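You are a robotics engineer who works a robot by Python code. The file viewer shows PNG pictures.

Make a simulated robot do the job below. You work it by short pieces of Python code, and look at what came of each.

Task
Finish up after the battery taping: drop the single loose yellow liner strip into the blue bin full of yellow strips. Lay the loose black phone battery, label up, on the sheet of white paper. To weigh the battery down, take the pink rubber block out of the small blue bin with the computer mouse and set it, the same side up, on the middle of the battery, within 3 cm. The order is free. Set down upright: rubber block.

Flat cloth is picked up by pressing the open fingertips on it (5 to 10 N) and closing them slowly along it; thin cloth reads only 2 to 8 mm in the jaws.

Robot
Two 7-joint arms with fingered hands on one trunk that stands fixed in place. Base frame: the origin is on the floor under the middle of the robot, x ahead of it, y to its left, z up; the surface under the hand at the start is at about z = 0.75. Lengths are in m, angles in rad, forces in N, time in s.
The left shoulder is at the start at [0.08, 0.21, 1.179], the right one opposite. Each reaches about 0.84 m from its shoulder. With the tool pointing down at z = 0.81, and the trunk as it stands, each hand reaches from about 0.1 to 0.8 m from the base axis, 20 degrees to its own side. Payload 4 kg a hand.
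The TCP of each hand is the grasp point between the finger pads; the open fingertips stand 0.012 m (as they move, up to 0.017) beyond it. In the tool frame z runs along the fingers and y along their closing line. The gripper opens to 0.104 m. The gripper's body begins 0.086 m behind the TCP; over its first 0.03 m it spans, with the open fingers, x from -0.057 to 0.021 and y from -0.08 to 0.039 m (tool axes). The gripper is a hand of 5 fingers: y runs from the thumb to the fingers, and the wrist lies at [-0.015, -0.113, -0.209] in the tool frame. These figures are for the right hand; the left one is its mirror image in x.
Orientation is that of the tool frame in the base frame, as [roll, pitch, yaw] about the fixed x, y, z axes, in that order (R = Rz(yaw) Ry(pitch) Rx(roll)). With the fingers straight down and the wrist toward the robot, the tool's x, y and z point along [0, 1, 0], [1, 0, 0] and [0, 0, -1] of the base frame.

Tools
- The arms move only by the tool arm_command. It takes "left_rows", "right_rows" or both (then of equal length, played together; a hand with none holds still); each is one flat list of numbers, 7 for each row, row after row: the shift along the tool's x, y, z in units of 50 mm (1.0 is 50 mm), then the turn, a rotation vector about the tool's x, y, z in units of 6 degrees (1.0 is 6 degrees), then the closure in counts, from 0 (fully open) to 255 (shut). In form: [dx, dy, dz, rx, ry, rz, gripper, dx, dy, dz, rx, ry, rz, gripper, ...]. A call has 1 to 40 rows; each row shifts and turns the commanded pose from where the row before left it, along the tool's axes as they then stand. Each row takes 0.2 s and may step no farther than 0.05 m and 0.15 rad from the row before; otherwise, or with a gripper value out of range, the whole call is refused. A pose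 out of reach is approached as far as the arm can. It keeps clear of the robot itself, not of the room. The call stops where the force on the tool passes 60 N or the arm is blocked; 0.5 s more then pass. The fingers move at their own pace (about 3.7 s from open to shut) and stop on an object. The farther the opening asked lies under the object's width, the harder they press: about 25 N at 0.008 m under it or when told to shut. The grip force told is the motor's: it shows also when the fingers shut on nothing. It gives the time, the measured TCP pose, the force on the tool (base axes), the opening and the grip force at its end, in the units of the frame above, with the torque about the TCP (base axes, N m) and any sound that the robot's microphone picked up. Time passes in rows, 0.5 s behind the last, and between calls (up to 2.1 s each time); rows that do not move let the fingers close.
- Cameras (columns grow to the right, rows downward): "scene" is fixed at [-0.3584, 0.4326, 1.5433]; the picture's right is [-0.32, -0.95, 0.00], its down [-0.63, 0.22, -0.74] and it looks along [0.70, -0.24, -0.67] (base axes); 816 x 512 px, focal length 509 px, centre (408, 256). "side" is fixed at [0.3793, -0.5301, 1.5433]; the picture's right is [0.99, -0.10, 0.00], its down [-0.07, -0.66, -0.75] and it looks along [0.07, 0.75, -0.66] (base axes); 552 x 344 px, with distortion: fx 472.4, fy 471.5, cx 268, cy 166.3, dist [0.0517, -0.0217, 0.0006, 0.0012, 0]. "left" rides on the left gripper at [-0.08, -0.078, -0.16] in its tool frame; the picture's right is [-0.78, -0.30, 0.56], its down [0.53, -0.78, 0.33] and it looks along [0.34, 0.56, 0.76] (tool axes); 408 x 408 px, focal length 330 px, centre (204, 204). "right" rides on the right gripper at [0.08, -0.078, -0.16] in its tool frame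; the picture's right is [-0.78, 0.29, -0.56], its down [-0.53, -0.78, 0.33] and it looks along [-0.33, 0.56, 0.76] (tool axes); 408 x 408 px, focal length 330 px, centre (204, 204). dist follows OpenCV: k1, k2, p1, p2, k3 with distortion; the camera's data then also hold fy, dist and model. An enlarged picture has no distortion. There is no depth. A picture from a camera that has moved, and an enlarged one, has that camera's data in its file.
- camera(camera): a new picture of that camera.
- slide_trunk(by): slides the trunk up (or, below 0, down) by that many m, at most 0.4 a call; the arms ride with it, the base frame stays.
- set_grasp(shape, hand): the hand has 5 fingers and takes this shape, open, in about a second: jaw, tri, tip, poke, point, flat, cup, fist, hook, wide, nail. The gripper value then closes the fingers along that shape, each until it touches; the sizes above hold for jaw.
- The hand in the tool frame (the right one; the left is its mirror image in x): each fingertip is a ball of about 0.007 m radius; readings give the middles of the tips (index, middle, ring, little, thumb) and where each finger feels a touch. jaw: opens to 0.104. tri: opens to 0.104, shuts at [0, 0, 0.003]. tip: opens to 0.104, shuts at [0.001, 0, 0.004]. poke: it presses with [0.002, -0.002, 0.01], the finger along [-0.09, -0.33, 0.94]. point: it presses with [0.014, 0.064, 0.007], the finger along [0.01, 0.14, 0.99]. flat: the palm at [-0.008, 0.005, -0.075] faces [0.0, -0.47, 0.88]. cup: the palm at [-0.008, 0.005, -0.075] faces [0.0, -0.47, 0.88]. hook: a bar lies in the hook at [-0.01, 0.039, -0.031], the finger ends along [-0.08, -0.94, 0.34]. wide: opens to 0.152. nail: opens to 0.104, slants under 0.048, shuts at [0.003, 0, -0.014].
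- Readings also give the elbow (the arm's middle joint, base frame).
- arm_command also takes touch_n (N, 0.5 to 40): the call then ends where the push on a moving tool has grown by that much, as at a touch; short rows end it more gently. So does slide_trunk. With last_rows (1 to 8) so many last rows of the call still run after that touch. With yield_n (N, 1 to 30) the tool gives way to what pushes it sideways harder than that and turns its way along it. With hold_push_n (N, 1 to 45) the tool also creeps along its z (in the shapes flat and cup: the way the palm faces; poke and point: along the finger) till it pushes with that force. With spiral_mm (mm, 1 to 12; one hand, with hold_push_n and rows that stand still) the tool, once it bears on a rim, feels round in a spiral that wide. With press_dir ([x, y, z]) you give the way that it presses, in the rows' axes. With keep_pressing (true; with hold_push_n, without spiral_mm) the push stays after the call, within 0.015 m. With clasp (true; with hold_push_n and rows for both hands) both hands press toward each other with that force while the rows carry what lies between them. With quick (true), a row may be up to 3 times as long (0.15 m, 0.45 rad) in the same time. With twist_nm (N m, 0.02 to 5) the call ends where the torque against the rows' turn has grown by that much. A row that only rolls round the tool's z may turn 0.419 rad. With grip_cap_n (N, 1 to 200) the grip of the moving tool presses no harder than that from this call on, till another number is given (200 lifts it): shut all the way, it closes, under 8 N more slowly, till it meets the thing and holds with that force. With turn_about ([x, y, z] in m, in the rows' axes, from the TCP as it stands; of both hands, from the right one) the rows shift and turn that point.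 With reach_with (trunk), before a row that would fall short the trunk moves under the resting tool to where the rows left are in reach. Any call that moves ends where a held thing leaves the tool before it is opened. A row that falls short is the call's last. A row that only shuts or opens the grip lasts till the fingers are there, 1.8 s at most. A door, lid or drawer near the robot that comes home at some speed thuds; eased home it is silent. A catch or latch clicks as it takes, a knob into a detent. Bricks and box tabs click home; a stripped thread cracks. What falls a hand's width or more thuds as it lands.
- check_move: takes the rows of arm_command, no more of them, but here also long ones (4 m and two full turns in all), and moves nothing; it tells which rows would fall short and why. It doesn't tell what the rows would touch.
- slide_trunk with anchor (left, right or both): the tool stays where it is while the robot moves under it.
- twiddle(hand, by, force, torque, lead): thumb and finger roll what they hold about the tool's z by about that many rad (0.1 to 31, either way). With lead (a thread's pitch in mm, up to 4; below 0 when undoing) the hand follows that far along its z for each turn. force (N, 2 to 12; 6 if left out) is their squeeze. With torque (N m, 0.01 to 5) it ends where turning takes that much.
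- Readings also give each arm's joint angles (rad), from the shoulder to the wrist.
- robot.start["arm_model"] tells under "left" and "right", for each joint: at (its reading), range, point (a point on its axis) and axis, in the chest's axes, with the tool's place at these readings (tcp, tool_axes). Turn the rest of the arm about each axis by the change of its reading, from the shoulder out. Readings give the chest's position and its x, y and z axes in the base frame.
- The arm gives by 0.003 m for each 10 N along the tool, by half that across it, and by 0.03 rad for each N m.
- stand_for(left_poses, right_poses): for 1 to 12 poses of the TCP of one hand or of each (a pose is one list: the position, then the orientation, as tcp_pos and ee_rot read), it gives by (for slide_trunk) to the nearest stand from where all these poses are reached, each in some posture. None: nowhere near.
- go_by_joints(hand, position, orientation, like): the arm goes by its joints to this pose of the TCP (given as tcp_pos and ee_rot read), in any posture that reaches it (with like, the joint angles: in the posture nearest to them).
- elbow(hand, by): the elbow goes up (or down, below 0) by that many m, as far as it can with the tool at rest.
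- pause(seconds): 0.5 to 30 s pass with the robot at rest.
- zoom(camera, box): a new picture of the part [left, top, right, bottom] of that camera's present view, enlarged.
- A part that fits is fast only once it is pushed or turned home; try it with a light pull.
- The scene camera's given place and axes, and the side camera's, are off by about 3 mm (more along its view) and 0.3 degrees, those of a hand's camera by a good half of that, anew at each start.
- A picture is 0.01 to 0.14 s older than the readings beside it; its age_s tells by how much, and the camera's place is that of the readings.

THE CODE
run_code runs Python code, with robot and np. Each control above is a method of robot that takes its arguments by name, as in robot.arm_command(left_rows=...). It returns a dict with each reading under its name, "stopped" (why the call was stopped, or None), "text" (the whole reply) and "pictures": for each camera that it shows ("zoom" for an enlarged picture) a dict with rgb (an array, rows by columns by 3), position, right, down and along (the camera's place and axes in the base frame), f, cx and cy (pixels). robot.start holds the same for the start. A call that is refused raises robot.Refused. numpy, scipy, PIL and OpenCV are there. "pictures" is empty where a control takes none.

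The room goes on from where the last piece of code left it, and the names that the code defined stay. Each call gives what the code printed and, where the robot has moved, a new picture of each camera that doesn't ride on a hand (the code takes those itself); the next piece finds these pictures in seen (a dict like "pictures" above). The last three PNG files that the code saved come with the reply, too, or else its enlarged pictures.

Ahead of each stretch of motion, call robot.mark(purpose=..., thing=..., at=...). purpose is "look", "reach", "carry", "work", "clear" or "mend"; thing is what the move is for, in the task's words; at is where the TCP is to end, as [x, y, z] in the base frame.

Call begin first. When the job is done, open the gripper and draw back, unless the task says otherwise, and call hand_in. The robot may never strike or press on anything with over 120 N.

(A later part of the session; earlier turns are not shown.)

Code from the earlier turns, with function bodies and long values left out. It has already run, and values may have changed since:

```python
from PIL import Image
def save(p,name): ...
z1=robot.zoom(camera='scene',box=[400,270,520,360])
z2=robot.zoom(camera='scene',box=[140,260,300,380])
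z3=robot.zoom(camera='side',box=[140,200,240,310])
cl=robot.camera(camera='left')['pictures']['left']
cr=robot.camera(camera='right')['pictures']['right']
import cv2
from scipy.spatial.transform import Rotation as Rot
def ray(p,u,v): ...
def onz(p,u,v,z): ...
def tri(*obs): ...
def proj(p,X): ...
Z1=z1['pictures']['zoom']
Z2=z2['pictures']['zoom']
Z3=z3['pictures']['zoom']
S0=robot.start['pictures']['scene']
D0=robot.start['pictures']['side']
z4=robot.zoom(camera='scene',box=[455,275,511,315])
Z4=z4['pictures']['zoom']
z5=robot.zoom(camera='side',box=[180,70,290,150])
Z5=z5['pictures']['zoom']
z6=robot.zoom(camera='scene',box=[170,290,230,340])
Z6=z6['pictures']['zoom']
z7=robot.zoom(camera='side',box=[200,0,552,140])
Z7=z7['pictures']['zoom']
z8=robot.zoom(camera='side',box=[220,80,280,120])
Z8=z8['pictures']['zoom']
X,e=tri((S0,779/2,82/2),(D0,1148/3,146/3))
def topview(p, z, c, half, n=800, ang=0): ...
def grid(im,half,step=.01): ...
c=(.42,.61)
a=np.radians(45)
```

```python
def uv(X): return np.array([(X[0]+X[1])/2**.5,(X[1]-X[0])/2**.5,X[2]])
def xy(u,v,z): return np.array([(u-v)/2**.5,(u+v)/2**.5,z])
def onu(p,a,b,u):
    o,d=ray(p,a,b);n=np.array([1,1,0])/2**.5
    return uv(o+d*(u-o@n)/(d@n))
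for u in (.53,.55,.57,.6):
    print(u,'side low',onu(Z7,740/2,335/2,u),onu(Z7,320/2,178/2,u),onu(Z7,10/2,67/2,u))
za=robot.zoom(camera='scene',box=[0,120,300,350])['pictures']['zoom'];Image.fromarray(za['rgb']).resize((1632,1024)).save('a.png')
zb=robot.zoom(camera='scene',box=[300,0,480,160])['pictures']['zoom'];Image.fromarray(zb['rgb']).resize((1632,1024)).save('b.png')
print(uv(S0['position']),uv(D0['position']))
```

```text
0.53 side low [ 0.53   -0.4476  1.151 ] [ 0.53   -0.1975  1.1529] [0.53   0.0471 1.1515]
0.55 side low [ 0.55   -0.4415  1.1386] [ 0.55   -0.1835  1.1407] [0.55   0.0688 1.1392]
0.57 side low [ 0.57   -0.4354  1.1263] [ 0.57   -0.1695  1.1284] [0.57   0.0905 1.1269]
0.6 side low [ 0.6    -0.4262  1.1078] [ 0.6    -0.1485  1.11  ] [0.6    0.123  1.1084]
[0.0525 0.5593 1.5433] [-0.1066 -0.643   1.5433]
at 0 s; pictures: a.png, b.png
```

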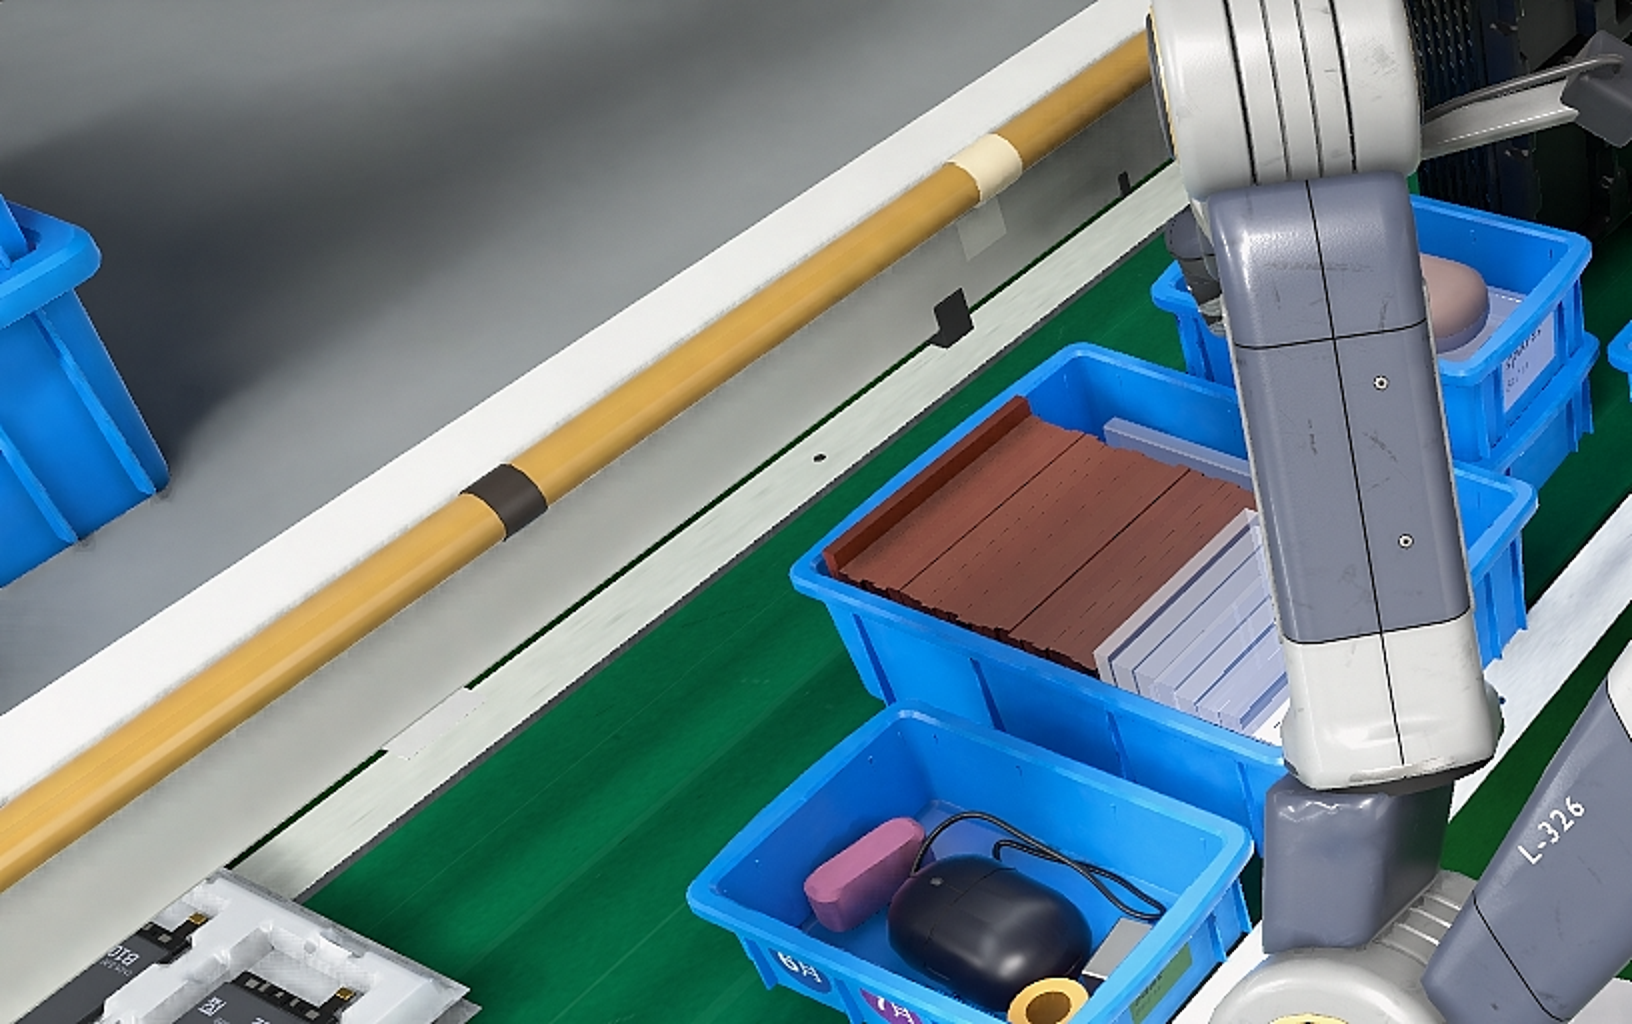

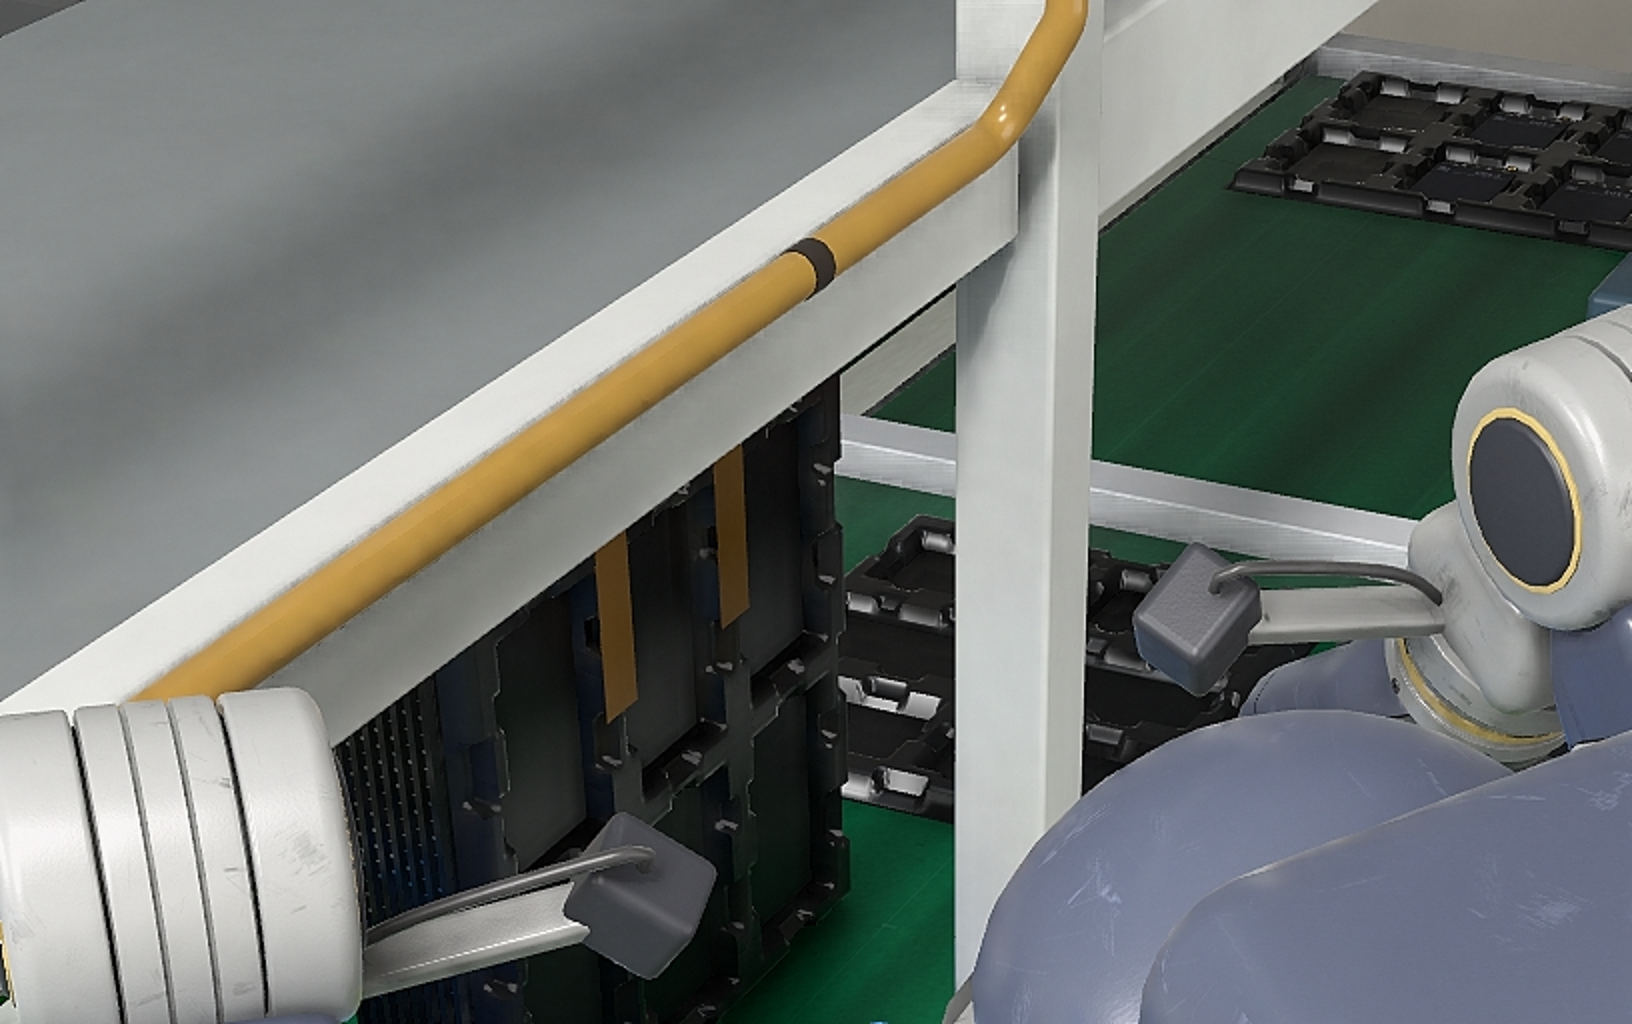

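```python
for u in (.53,.55,.57,.6):
    print(u,'scene low',onu(za,700/2,515/2,u),onu(zb,600/2,548/2,u),onu(zb,1017/2,238/2,u))
AM=robot.start['arm_model']
def fk(hand,q,chest=None,axes=None):
    m=AM[hand];R=np.eye(3);t=np.zeros(3);pts=[];axs=[]
    for i in range(7):
        p=np.array(m['point'][i]);a=np.array(m['axis'][i]);a=a/np.linalg.norm(a)
        pts.append(R@p+t);axs.append(R@a)
        Ri=Rot.from_rotvec(a*(q[i]-m['at'][i])).as_matrix()
        t=R@(p-Ri@p)+t;R=R@Ri
    C=np.array(robot.start['chest axes'] if axes is None else axes).T
    c=np.array(robot.start['chest position'] if chest is None else chest)
    return C@(R@np.array(m['tcp'])+t)+c, C@R@np.array(m['tool_axes']).T, np.array(pts)@C.T+c, np.array(axs)@C.T
for h in ('left','right'):
    print(fk(h,robot.start[h+'_joint angles'])[:3])
from scipy.optimize import least_squares
def ik(hand,p,R,q0,chest=None,w=.02):
    lo,hi=np.array(AM[hand]['range']).T
    q0=np.clip(q0,lo+1e-3,hi-1e-3)
    def f(q):
        P,RR,_,_=fk(hand,q,chest)
        return np.r_[(P-p)*10,Rot.from_matrix(RR@R.T).as_rotvec()*2,w*(q-q0)]
    s=least_squares(f,q0,bounds=(lo,hi))
    return s.x,np.linalg.norm(s.fun[:3])/10,np.linalg.norm(s.fun[3:6])/2
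def Rdown(deg):
    # tool y (thumb->fingers) points along heading deg, z down
    a=np.radians(deg);y=np.array([np.cos(a),np.sin(a),0]);z=np.array([0,0,-1.]);return np.stack([np.cross(y,z),y,z],1)
def pose(p,R): return list(map(float,np.r_[p,Rot.from_matrix(R).as_euler('xyz')]))
print(Rdown(0))
for h,p,hd in [('right',(.305,.0358,.755),135),('right',(.305,.0358,.755),-45),('right',(.305,.0358,.755),45),('left',(.305,.0358,.755),-45),
  ('right',(.665,.095,.84),-45),('right',(.665,.095,.84),30),('left',(.665,.095,.84),-20),
  ('right',(.249,.149,.755),45),('left',(.249,.149,.755),45),('left',(.249,.149,.755),-45),('right',(.205,.346,.755),58),('left',(.205,.346,.755),58),
  ('left',(.428,.619,.765),-56),('left',(.428,.619,.765),124),('left',(.428,.619,.765),34)]:
    q,e,r=ik(h,np.array(p),Rdown(hd),np.array(robot.start[h+'_joint angles']))
    sf=robot.stand_for(**{h+'_poses':[pose(p,Rdown(hd))]})
    print(h,p,hd,q,round(e,4),round(r,3),'elbow',fk(h,q)[2][3],sf['text'])
```

```text
0.53 scene low [0.53   0.2692 1.1526] [ 0.53   -0.2013  1.1554] [ 0.53   -0.4808  1.1556]
0.55 scene low [0.55   0.2571 1.1362] [ 0.55   -0.2331  1.1392] [ 0.55   -0.5244  1.1393]
0.57 scene low [0.57   0.2449 1.1199] [ 0.57   -0.265   1.1229] [ 0.57   -0.568   1.1231]
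0.6 scene low [0.6    0.2267 1.0953] [ 0.6    -0.3128  1.0985] [ 0.6    -0.6333  1.0987]
(array([0.3451, 0.369 , 1.0221]), array([[-0.0017,  1.    ,  0.0002],
       [ 1.    ,  0.0017, -0.0008],
       [-0.0008,  0.0002, -1.    ]]), array([[0.08  , 0.209 , 1.2486],
       [0.08  , 0.209 , 1.1786],
       [0.0905, 0.2739, 1.1172],
       [0.1019, 0.4163, 0.962 ],
       [0.1369, 0.3944, 1.0509],
       [0.2315, 0.384 , 1.2313],
       [0.2737, 0.384 , 1.1754]]))
(array([0.4248, 0.0345, 1.0252]), array([[ 0.0007,  1.    , -0.0012],
       [ 1.    , -0.0007, -0.0003],
       [-0.0003, -0.0012, -1.    ]]), array([[ 0.0802, -0.211 ,  1.2486],
       [ 0.0802, -0.211 ,  1.1786],
       [ 0.1162, -0.1542,  1.1187],
       [ 0.1884, -0.0295,  0.9647],
       [ 0.2205, -0.0235,  1.0572],
       [ 0.3116,  0.0197,  1.2345],
       [ 0.3537,  0.0196,  1.1786]]))
[[-0.  1.  0.]
 [ 1.  0.  0.]
 [ 0.  0. -1.]]
right (0.305, 0.0358, 0.755) 135 [-0.8458  0.3302  0.4375  1.4589  0.504  -1.9489 -1.7661] 0.0 0.0 elbow [ 0.127  -0.1454  0.8889] by: 0.0
right (0.305, 0.0358, 0.755) -45 [-1.3743  0.2538  0.251   1.531  -0.718  -1.9348  1.7128] 0.0 0.0 elbow [ 0.0864 -0.1545  0.8834] by: 0.0
right (0.305, 0.0358, 0.755) 45 [-1.0336 -0.1742  0.2132  1.9362  0.0066 -1.1209  0.0499] 0.0 0.0 elbow [ 0.0402 -0.2701  0.8865] by: 0.0
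left (0.305, 0.0358, 0.755) -45 [ 0.449  -0.4697 -0.641   2.0499  0.1459 -1.1622 -0.743 ] 0.0 0.0 elbow [-0.0604  0.1546  0.9184] by: 0.0
right (0.665, 0.095, 0.84) -45 [-0.6472  1.3381  0.1759  0.0349 -0.8383 -1.2422  1.5906] 0.0156 0.085 elbow [ 0.3073 -0.0349  1.0903] by: None
right (0.665, 0.095, 0.84) 30 [-0.5801  1.0721  0.4659  0.5888 -0.2646 -0.9768 -0.2362] 0.0001 0.0 elbow [ 0.2885 -0.0637  1.0194] by: -0.1
left (0.665, 0.095, 0.84) -20 [ 0.2843  0.9588 -0.9112  1.0199  0.6327 -1.0563  0.128 ] 0.0 0.0 elbow [0.3044 0.2912 0.9962] by: -0.1
right (0.249, 0.149, 0.755) 45 [-1.2638  0.0627  0.0488  1.7327 -0.2746 -1.2074  0.4492] 0.0 0.0 elbow [ 0.079  -0.2118  0.8779] by: 0.0
left (0.249, 0.149, 0.755) 45 [ 0.1098 -0.6618 -0.6472  2.1053 -0.9977 -1.3471  1.2987] 0.0001 0.001 elbow [-0.1171  0.1993  0.9518] by: 0.0
left (0.249, 0.149, 0.755) -45 [ 0.6923 -0.6675 -0.1888  2.1936  0.5179 -1.3952 -1.3945] 0.0001 0.0 elbow [-0.0772  0.0834  0.9552] by: 0.0
right (0.205, 0.346, 0.755) 58 [-1.4812  0.6361  0.1513  1.0031 -0.3275 -1.0289  0.401 ] 0.0 0.0 elbow [ 0.0917 -0.049   0.9255] by: -0.1
left (0.205, 0.346, 0.755) 58 [ 1.358  -0.8436 -0.2014  2.2381  0.0079 -0.7759 -0.2641] 0.0001 0.0 elbow [ 0.0262 -0.022   0.9939] by: 0.0
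left (0.428, 0.619, 0.765) -56 [ 1.054   1.2222 -0.5526  0.0349  1.1209 -1.4984 -2.1199] 0.0113 0.067 elbow [0.2072 0.4543 1.0601] by: None
left (0.428, 0.619, 0.765) 124 [ 0.9802  0.9365 -0.9345  0.751   0.0782 -1.6028  1.7925] 0.0001 0.0 elbow [0.1972 0.4128 0.9912] by: -0.2
left (0.428, 0.619, 0.765) 34 [ 1.4     0.6518 -0.7605  1.1572  0.5188 -1.0133 -0.1425] 0.0 0.0 elbow [0.0954 0.3793 0.9313] by: 0.0
at 0 s; pictures: scene, side
```

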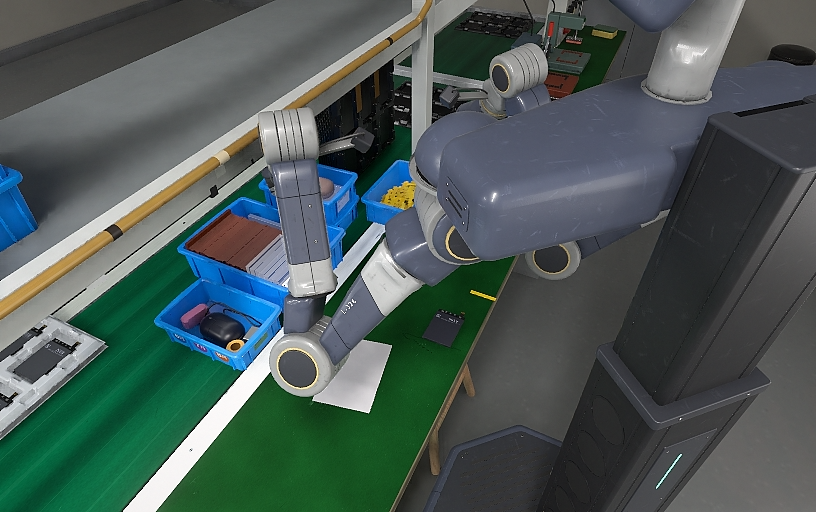

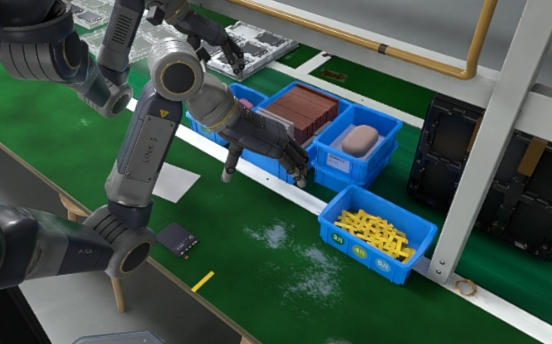

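```python
a=robot.zoom(camera='right',box=[125,325,205,405])['pictures']['zoom']
b=robot.zoom(camera='right',box=[195,150,285,240])['pictures']['zoom']
c=robot.zoom(camera='right',box=[0,350,58,408])['pictures']['zoom']
Image.fromarray(np.concatenate([a['rgb'],b['rgb'],c['rgb']],1)).resize((1836,612),Image.LANCZOS).save('a.png')
d=robot.zoom(camera='side',box=[175,262,235,300])['pictures']['zoom'];Image.fromarray(d['rgb']).resize((1104,694),Image.LANCZOS).save('b.png')
e=robot.zoom(camera='side',box=[180,80,330,200])['pictures']['zoom'];Image.fromarray(e['rgb']).resize((1104,694),Image.LANCZOS).save('c.png')
```

```text
at 0 s; pictures: a.png, b.png, c.png
```

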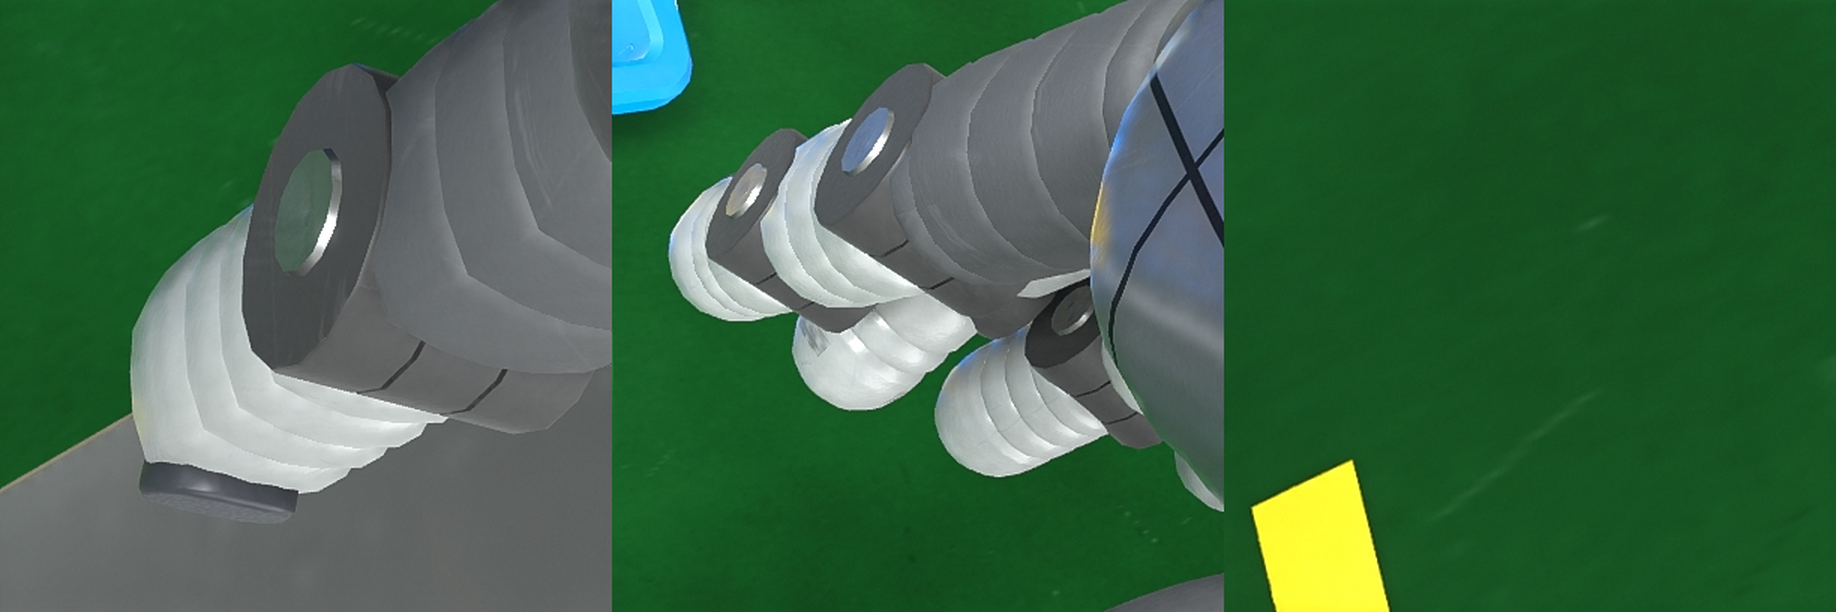

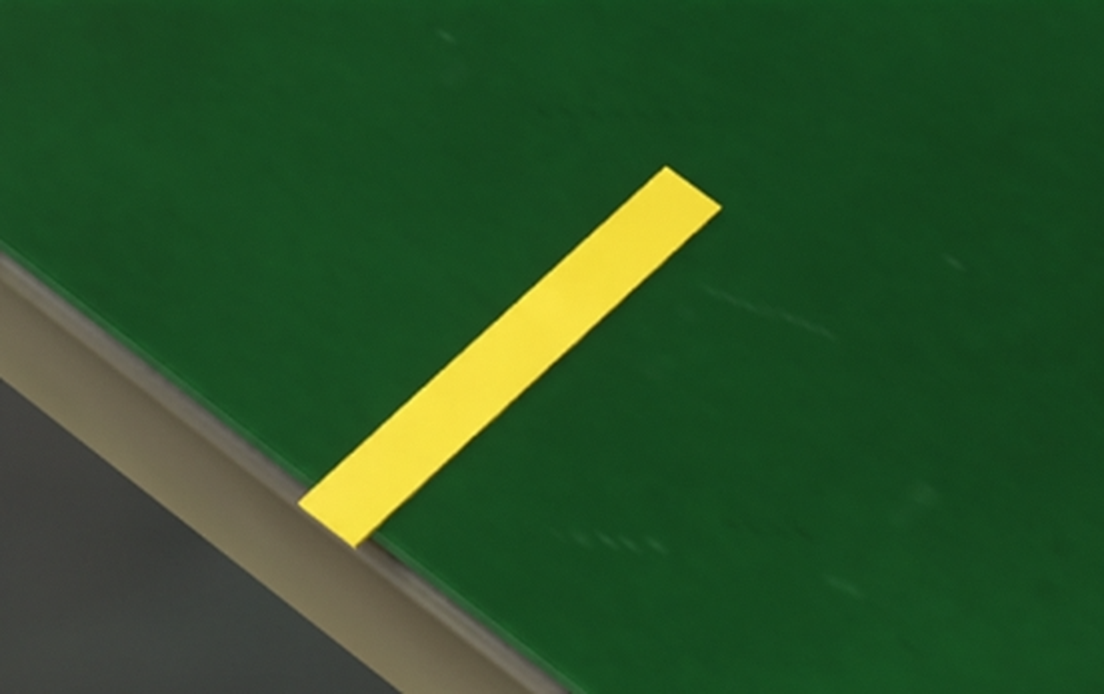

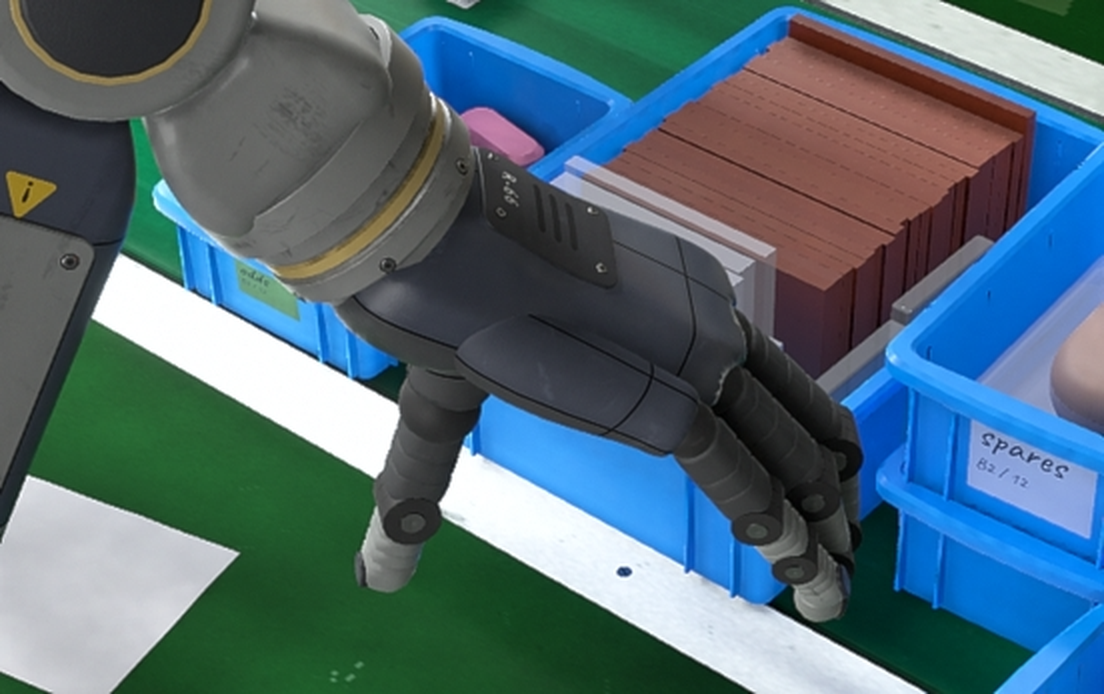

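```python
from scipy.interpolate import CubicSpline, PchipInterpolator
from scipy.spatial.transform import Slerp
ST=dict(robot.start)
def upd(r,show=None):
    for k,v in r.items():
        if k not in('pictures',): ST[k]=v
    if show:
        for l in r['text'].split('\n'):
            if not l.startswith('left' if show=='right' else 'right' if show=='left' else '#'): print(l)
    return r
def cur(h): return np.array(ST[h+'_tcp_pos'],float),Rot.from_euler('xyz',ST[h+'_ee_rot']).as_matrix()
def cnt(o): return float(np.clip(255*(1-o/.104),0,255))
def torows(p0,R0,poses,grips):
    rows=[]
    for (p,R),g in zip(poses,grips):
        rows+=list(R0.T@(p-p0)/.05)+list(Rot.from_matrix(R0.T@R).as_rotvec()/np.radians(6))+[g]
        p0,R0=p,R
    return [float(x) for x in rows]
def ease(n,a=.3):
    t=np.linspace(0,1,1001);v=np.minimum(1,np.minimum(t,1-t)/a);v=np.sin(v*np.pi/2);s=np.cumsum(v);s=(s-s[0])/(s[-1]-s[0])
    return np.interp(np.arange(1,n+1)/n,t,s)
def bez(P,t):
    P=[np.array(p,float) for p in P]
    while len(P)>1: P=[(1-t)*a+t*b for a,b in zip(P[:-1],P[1:])]
    return P[0]
def path(p0,R0,ctrl,R1,n,rs=(0,1)):
    # bezier through control points, arc-length eased; rotation between fractions rs
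    T=np.linspace(0,1,301);C=np.array([bez([p0]+list(ctrl),t) for t in T]);L=np.r_[0,np.cumsum(np.linalg.norm(np.diff(C,axis=0),axis=1))]
    L=L/L[-1] if L[-1]>1e-9 else T
    rv=Rot.from_matrix(R0.T@R1).as_rotvec();out=[]
    for s in ease(n):
        p=np.array([np.interp(s,L,C[:,k]) for k in range(3)])
        f=np.clip((s-rs[0])/(rs[1]-rs[0]),0,1)
        if rs!=(0,1): f=.5*f+.5*(f*f*(3-2*f))
        out.append((p,R0@Rot.from_rotvec(rv*f).as_matrix()))
    return out
def plan(h,ctrl,R1,n,g,rs=(0,1),start=None):
    p0,R0=cur(h) if start is None else start
    ps=path(p0,R0,ctrl,R1,n,rs)
    rows=torows(p0,R0,ps,[g]*n if np.isscalar(g) else g)
    A=np.array(rows).reshape(-1,7)
    print('max step',np.linalg.norm(A[:,:3],axis=1).max()*.05,np.linalg.norm(A[:,3:6],axis=1).max()*np.radians(6))
    return rows,ps
strip=np.array([.3050,.0357,.7495])
rows,ps=plan('right',[strip+[0.01,0,.16],strip+[0,0,.035]],Rdown(-45),16,cnt(.021))
print(robot.check_move(right_rows=rows)['text'])
# battery options
bat=np.array([.2488,.1490,.753])
for h,hd in (('left',45),('left',-45)):
    r2,_=plan(h,[bat+[0,0.03,.15],bat+[0,0,.01]],Rdown(hd),16,50)
    print(h,hd,robot.check_move(**{h+'_rows':r2})['text'])
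```

```text
max step 0.02186044633312793 0.06303016517050852
every row is in reach
right fingertips at the last pose, as now bent (base frame): [[0.351, -0.002, 0.782], [0.34, -0.015, 0.781], [0.328, -0.027, 0.785], [0.316, -0.036, 0.804], [0.264, 0.077, 0.783]]
max step 0.02924166151465108 0.06275776458263313
left 45 left hand would fall short: row 5, 6, 7, 8, 9, 10, 11, 12, 13, 14, 15, 16 (row 5: the arm would meet the robot's body; short by 0.009 m and 0.017 rad; another posture of the arm reaches the last pose; with reach_with the robot looks for a place from which the rows are in reach)
left fingertips at the last pose, as now bent (base frame): [[0.294, 0.185, 0.761], [0.282, 0.197, 0.76], [0.271, 0.21, 0.764], [0.258, 0.219, 0.783], [0.207, 0.106, 0.762]]
max step 0.029241661514651088 0.06279032217852619
left -45 left hand would fall short: row 8, 9, 10, 11, 12, 13, 14, 15 (row 8: joint 1, 6 at its end (1 is at the shoulder); short by 0.028 m and 0.052 rad; another posture of the arm reaches the last pose; with reach_with the robot looks for a place from which the rows are in reach)
left fingertips at the last pose, as now bent (base frame): [[0.285, 0.103, 0.761], [0.298, 0.114, 0.76], [0.31, 0.125, 0.764], [0.319, 0.138, 0.783], [0.206, 0.19, 0.762]]
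at 0 s; pictures: scene, side
```

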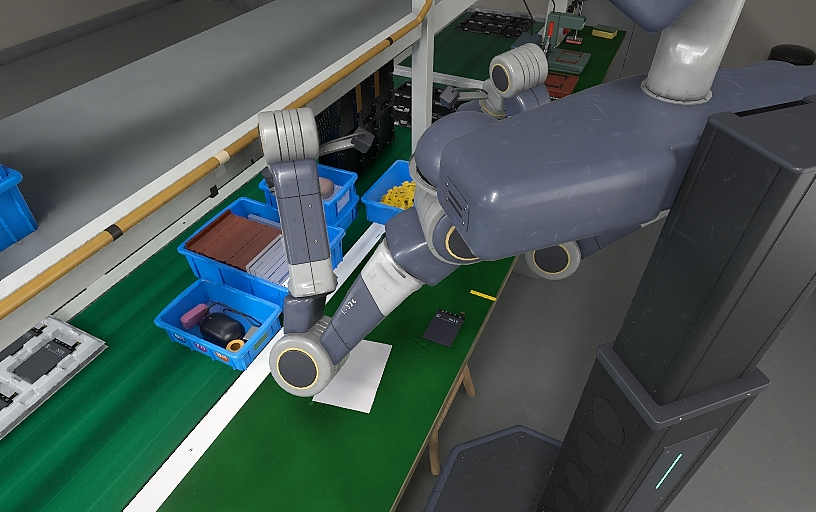

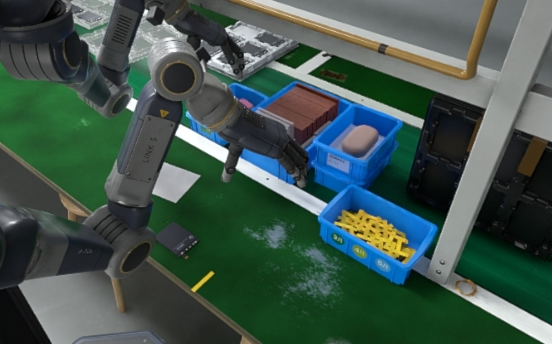

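```python
robot.mark(purpose='reach',thing='loose yellow liner strip',at=[.305,.036,.75])
upd(robot.set_grasp(shape='nail',hand='right'))
rows,ps=plan('right',[strip+[0.01,0,.16],strip+[0,0,.022]],Rdown(-45),16,cnt(.021))
r=upd(robot.arm_command(right_rows=rows),'right')
cr=robot.camera(camera='right')['pictures']['right']
Image.fromarray(cr['rgb']).resize((816,816),Image.LANCZOS).save('a.png')
def zoomat(cam,X,w,name=None,p=None):
    p=p or robot.camera(camera=cam)['pictures'][cam]
    H,W=p['rgb'].shape[:2];c=proj(p,X);h=w*H/W
    x0=np.clip(c[0]-w/2,0,W-w);y0=np.clip(c[1]-h/2,0,H-h)
    z=robot.zoom(camera=cam,box=[int(x0),int(y0),int(x0+w),int(y0+h)])['pictures']['zoom']
    if name: Image.fromarray(z['rgb']).resize((W*2,H*2) if cam!='scene' else (W,H),Image.LANCZOS).save(name)
    return z
zr=zoomat('right',strip+[0,0,.01],160,'b.png',cr)
zs=zoomat('side',strip+[0,0,.02],92,'c.png')
```

```text
max step 0.0229563398692018 0.0628703135804076
time: 5.2
right_tcp_pos: [0.304, 0.0363, 0.7705]
right_ee_rot: [-3.137, -0.002, 0.788]
right_force: [-0.3, -0.3, -0.8]
right_ft_torque: [0.03, 0.02, -0.02]
right_opening: 0.0204
right_gripper_force: 0.1
right_shape: nail
right_fingertips: [[0.0027, 0.0177, -0.0133], [-0.0088, -0.0039, -0.0472], [-0.0258, -0.008, -0.0562], [-0.0369, -0.0081, -0.0622], [0.003, -0.0185, -0.0149]]
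right_joint angles: [-1.641, 0.291, 0.583, 1.58, -0.831, -1.918, 1.618]
right_elbow: [0.0613, -0.1413, 0.8873]
right joints allow a turn about the tool's z of: [2.094, -2.967]
trunk travel left (down, up): [-0.554, 0.286]
chest position: [0.001, 0.0021, 1.1786]
chest axes: [[1.0, 0.0, -0.0012], [0.0, 1.0, -0.0015], [0.0012, 0.0015, 1.0]]
at 5 s; pictures: scene, side, a.png, b.png, c.png
```

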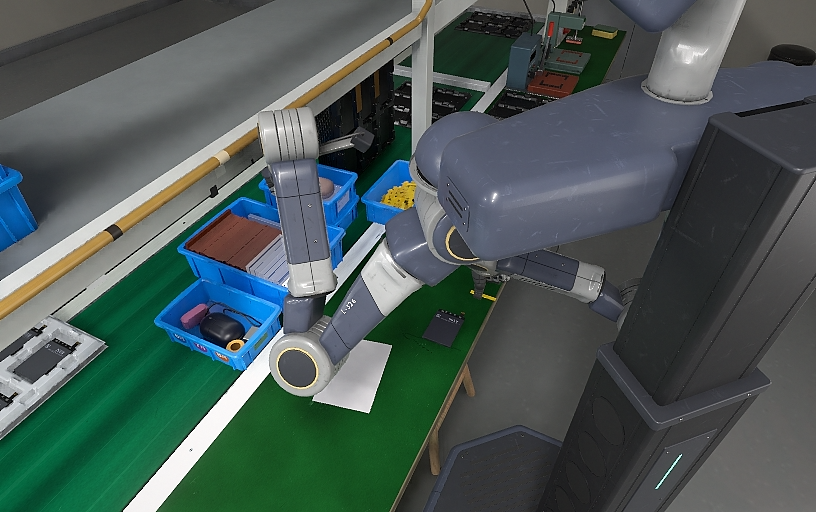

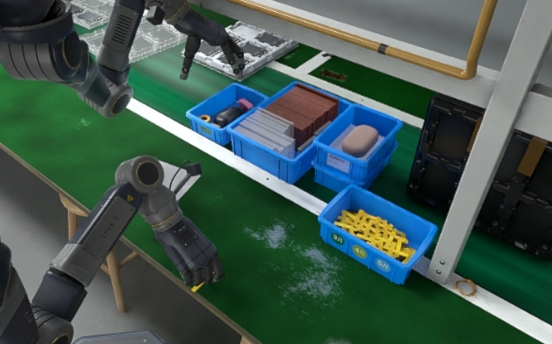

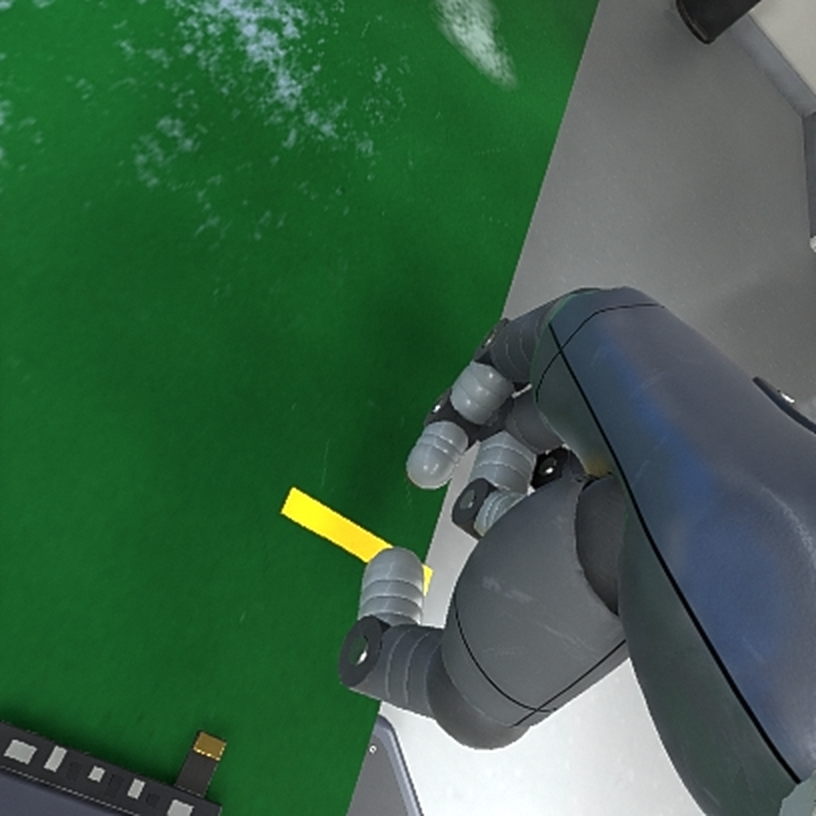

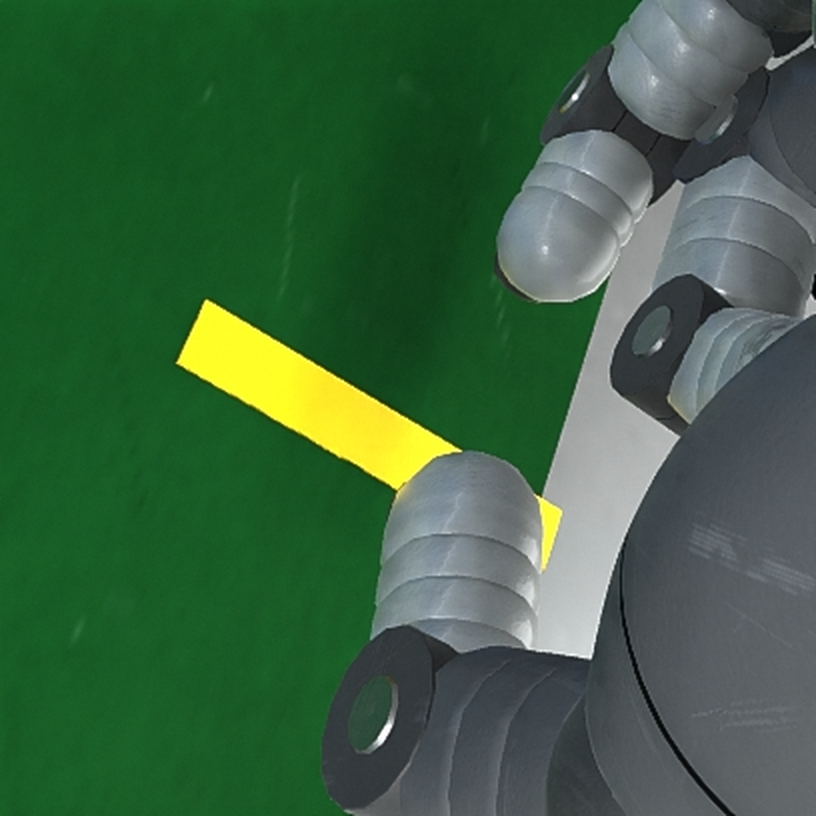

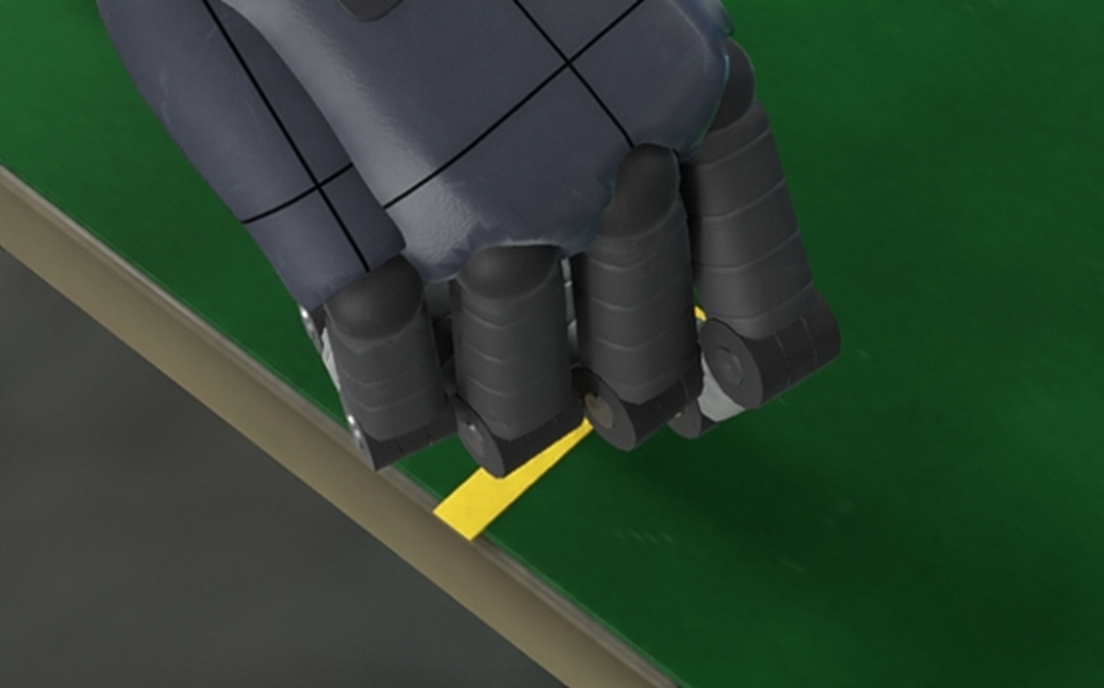

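```python
p,R=cur('right')
for a,b,c in [((206,298),(262,193),(353,231)),((176,362),(244,227),(344,225)),((563,511),(579,298),(289,290))]:
    X=onz(zr,a[0]/2,a[1]/2,.75);print(X,R.T@(X-p),tri((zr,a[0]/2,a[1]/2),(Z4,*b),(Z3,*c)))
print('tab',onz(cr,209/2,746/2,.7515), onz(cr,222/2,805/2,.753))
for t in ST['right_fingertips'][::4]: print(proj(zr,p+R@np.array(t))*2)
Z9=zoomat('side',[.385,.575,.78],92,'a.png')
zoomat('scene',strip+[0,0,.02],100,'b.png');
```

```text
[0.3259 0.0518 0.75  ] [0.0264 0.0047 0.0205] (array([0.3274, 0.0525, 0.7502]), [0.0016, 0.0006, 0.002])
[0.3196 0.0581 0.75  ] [ 0.0264 -0.0042  0.0206] (array([0.3215, 0.0584, 0.7495]), [0.0019, 0.0004, 0.0022])
[0.2863 0.0123 0.75  ] [-0.0296  0.0044  0.0204] (array([0.2876, 0.0128, 0.7503]), [0.0013, 0.0004, 0.0017])
tab [0.2694 0.0966 0.7515] [0.256  0.0979 0.753 ]
[552.0322 232.0142]
[459.6604 521.3534]
at 5 s; pictures: a.png, b.png
```

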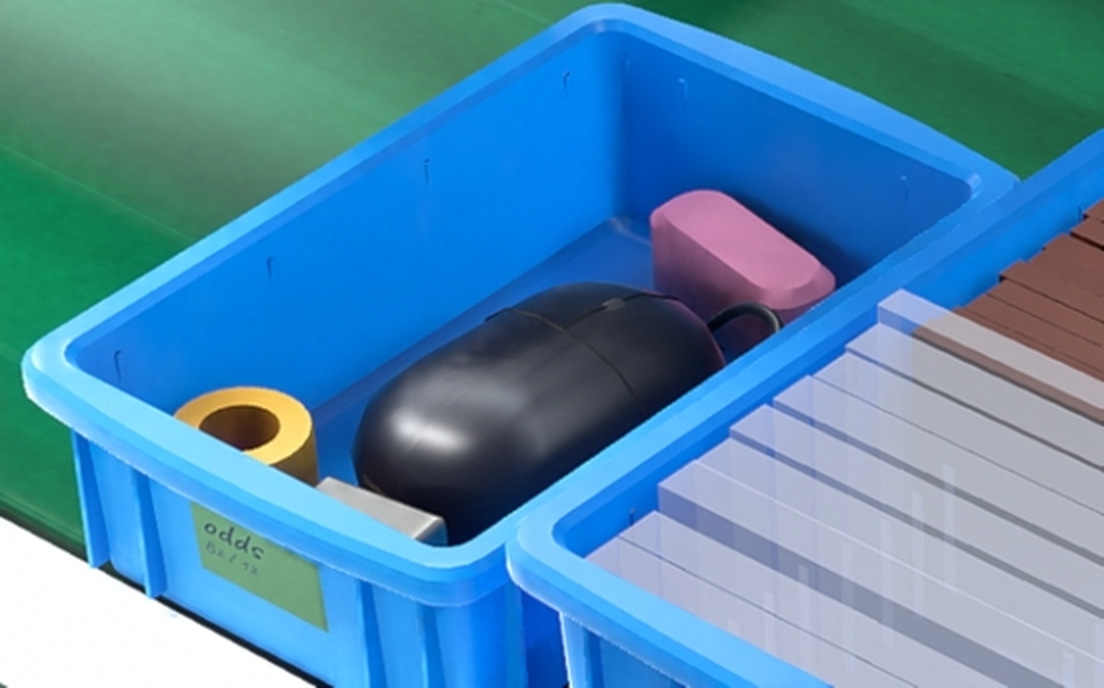

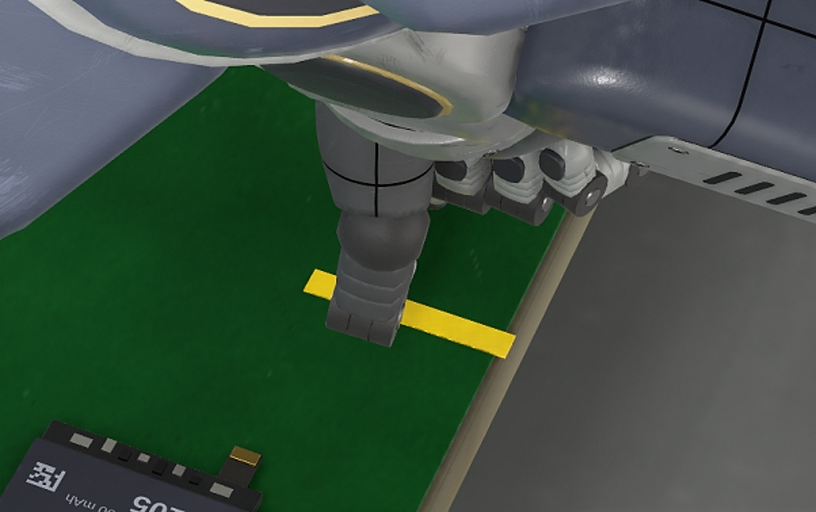

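```python
g=cnt(.021)
p,R=cur('right')
tgt=p+R@np.array([-.0038,.0005,0]);tgt[2]=.749
rows,_=plan('right',[tgt],Rdown(-45),4,g)
r=upd(robot.arm_command(right_rows=rows))
print(cur('right')[0],ST['right_force'])
r=upd(robot.arm_command(right_rows=[0,0,0,0,0,0,g]*5,hold_push_n=3),'right')
zr=zoomat('right',strip+[0,0,.003],130,'a.png')
zoomat('scene',strip+[0,0,.01],100,'b.png');
```

```text
max step 0.006966597616707389 0.0018013090263880335
[0.3019 0.0343 0.7505] [-0.4, -0.5, 0.0]
time: 7.8
right_tcp_pos: [0.3012, 0.0336, 0.7434]
right_ee_rot: [-3.139, -0.002, 0.788]
right_force: [-0.2, 1.2, -0.6]
right_mean force: [0.14, 0.05, 0.12]
right_ft_torque: [-0.05, 0.03, -0.02]
right_opening: 0.0204
right_gripper_force: 0.1
right_shape: nail
right_fingertips: [[0.0027, 0.0177, -0.0133], [-0.0088, -0.0039, -0.0472], [-0.0258, -0.008, -0.0562], [-0.0369, -0.0081, -0.0622], [0.003, -0.0185, -0.0149]]
right_joint angles: [-1.653, 0.251, 0.583, 1.531, -0.789, -1.868, 1.691]
right_elbow: [0.0644, -0.1524, 0.8859]
right joints allow a turn about the tool's z of: [2.094, -3.142]
trunk travel left (down, up): [-0.554, 0.286]
chest position: [0.001, 0.002, 1.1786]
chest axes: [[1.0, 0.0, -0.0012], [0.0, 1.0, -0.0014], [0.0012, 0.0014, 1.0]]
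at 8 s; pictures: scene, side, a.png, b.png
```

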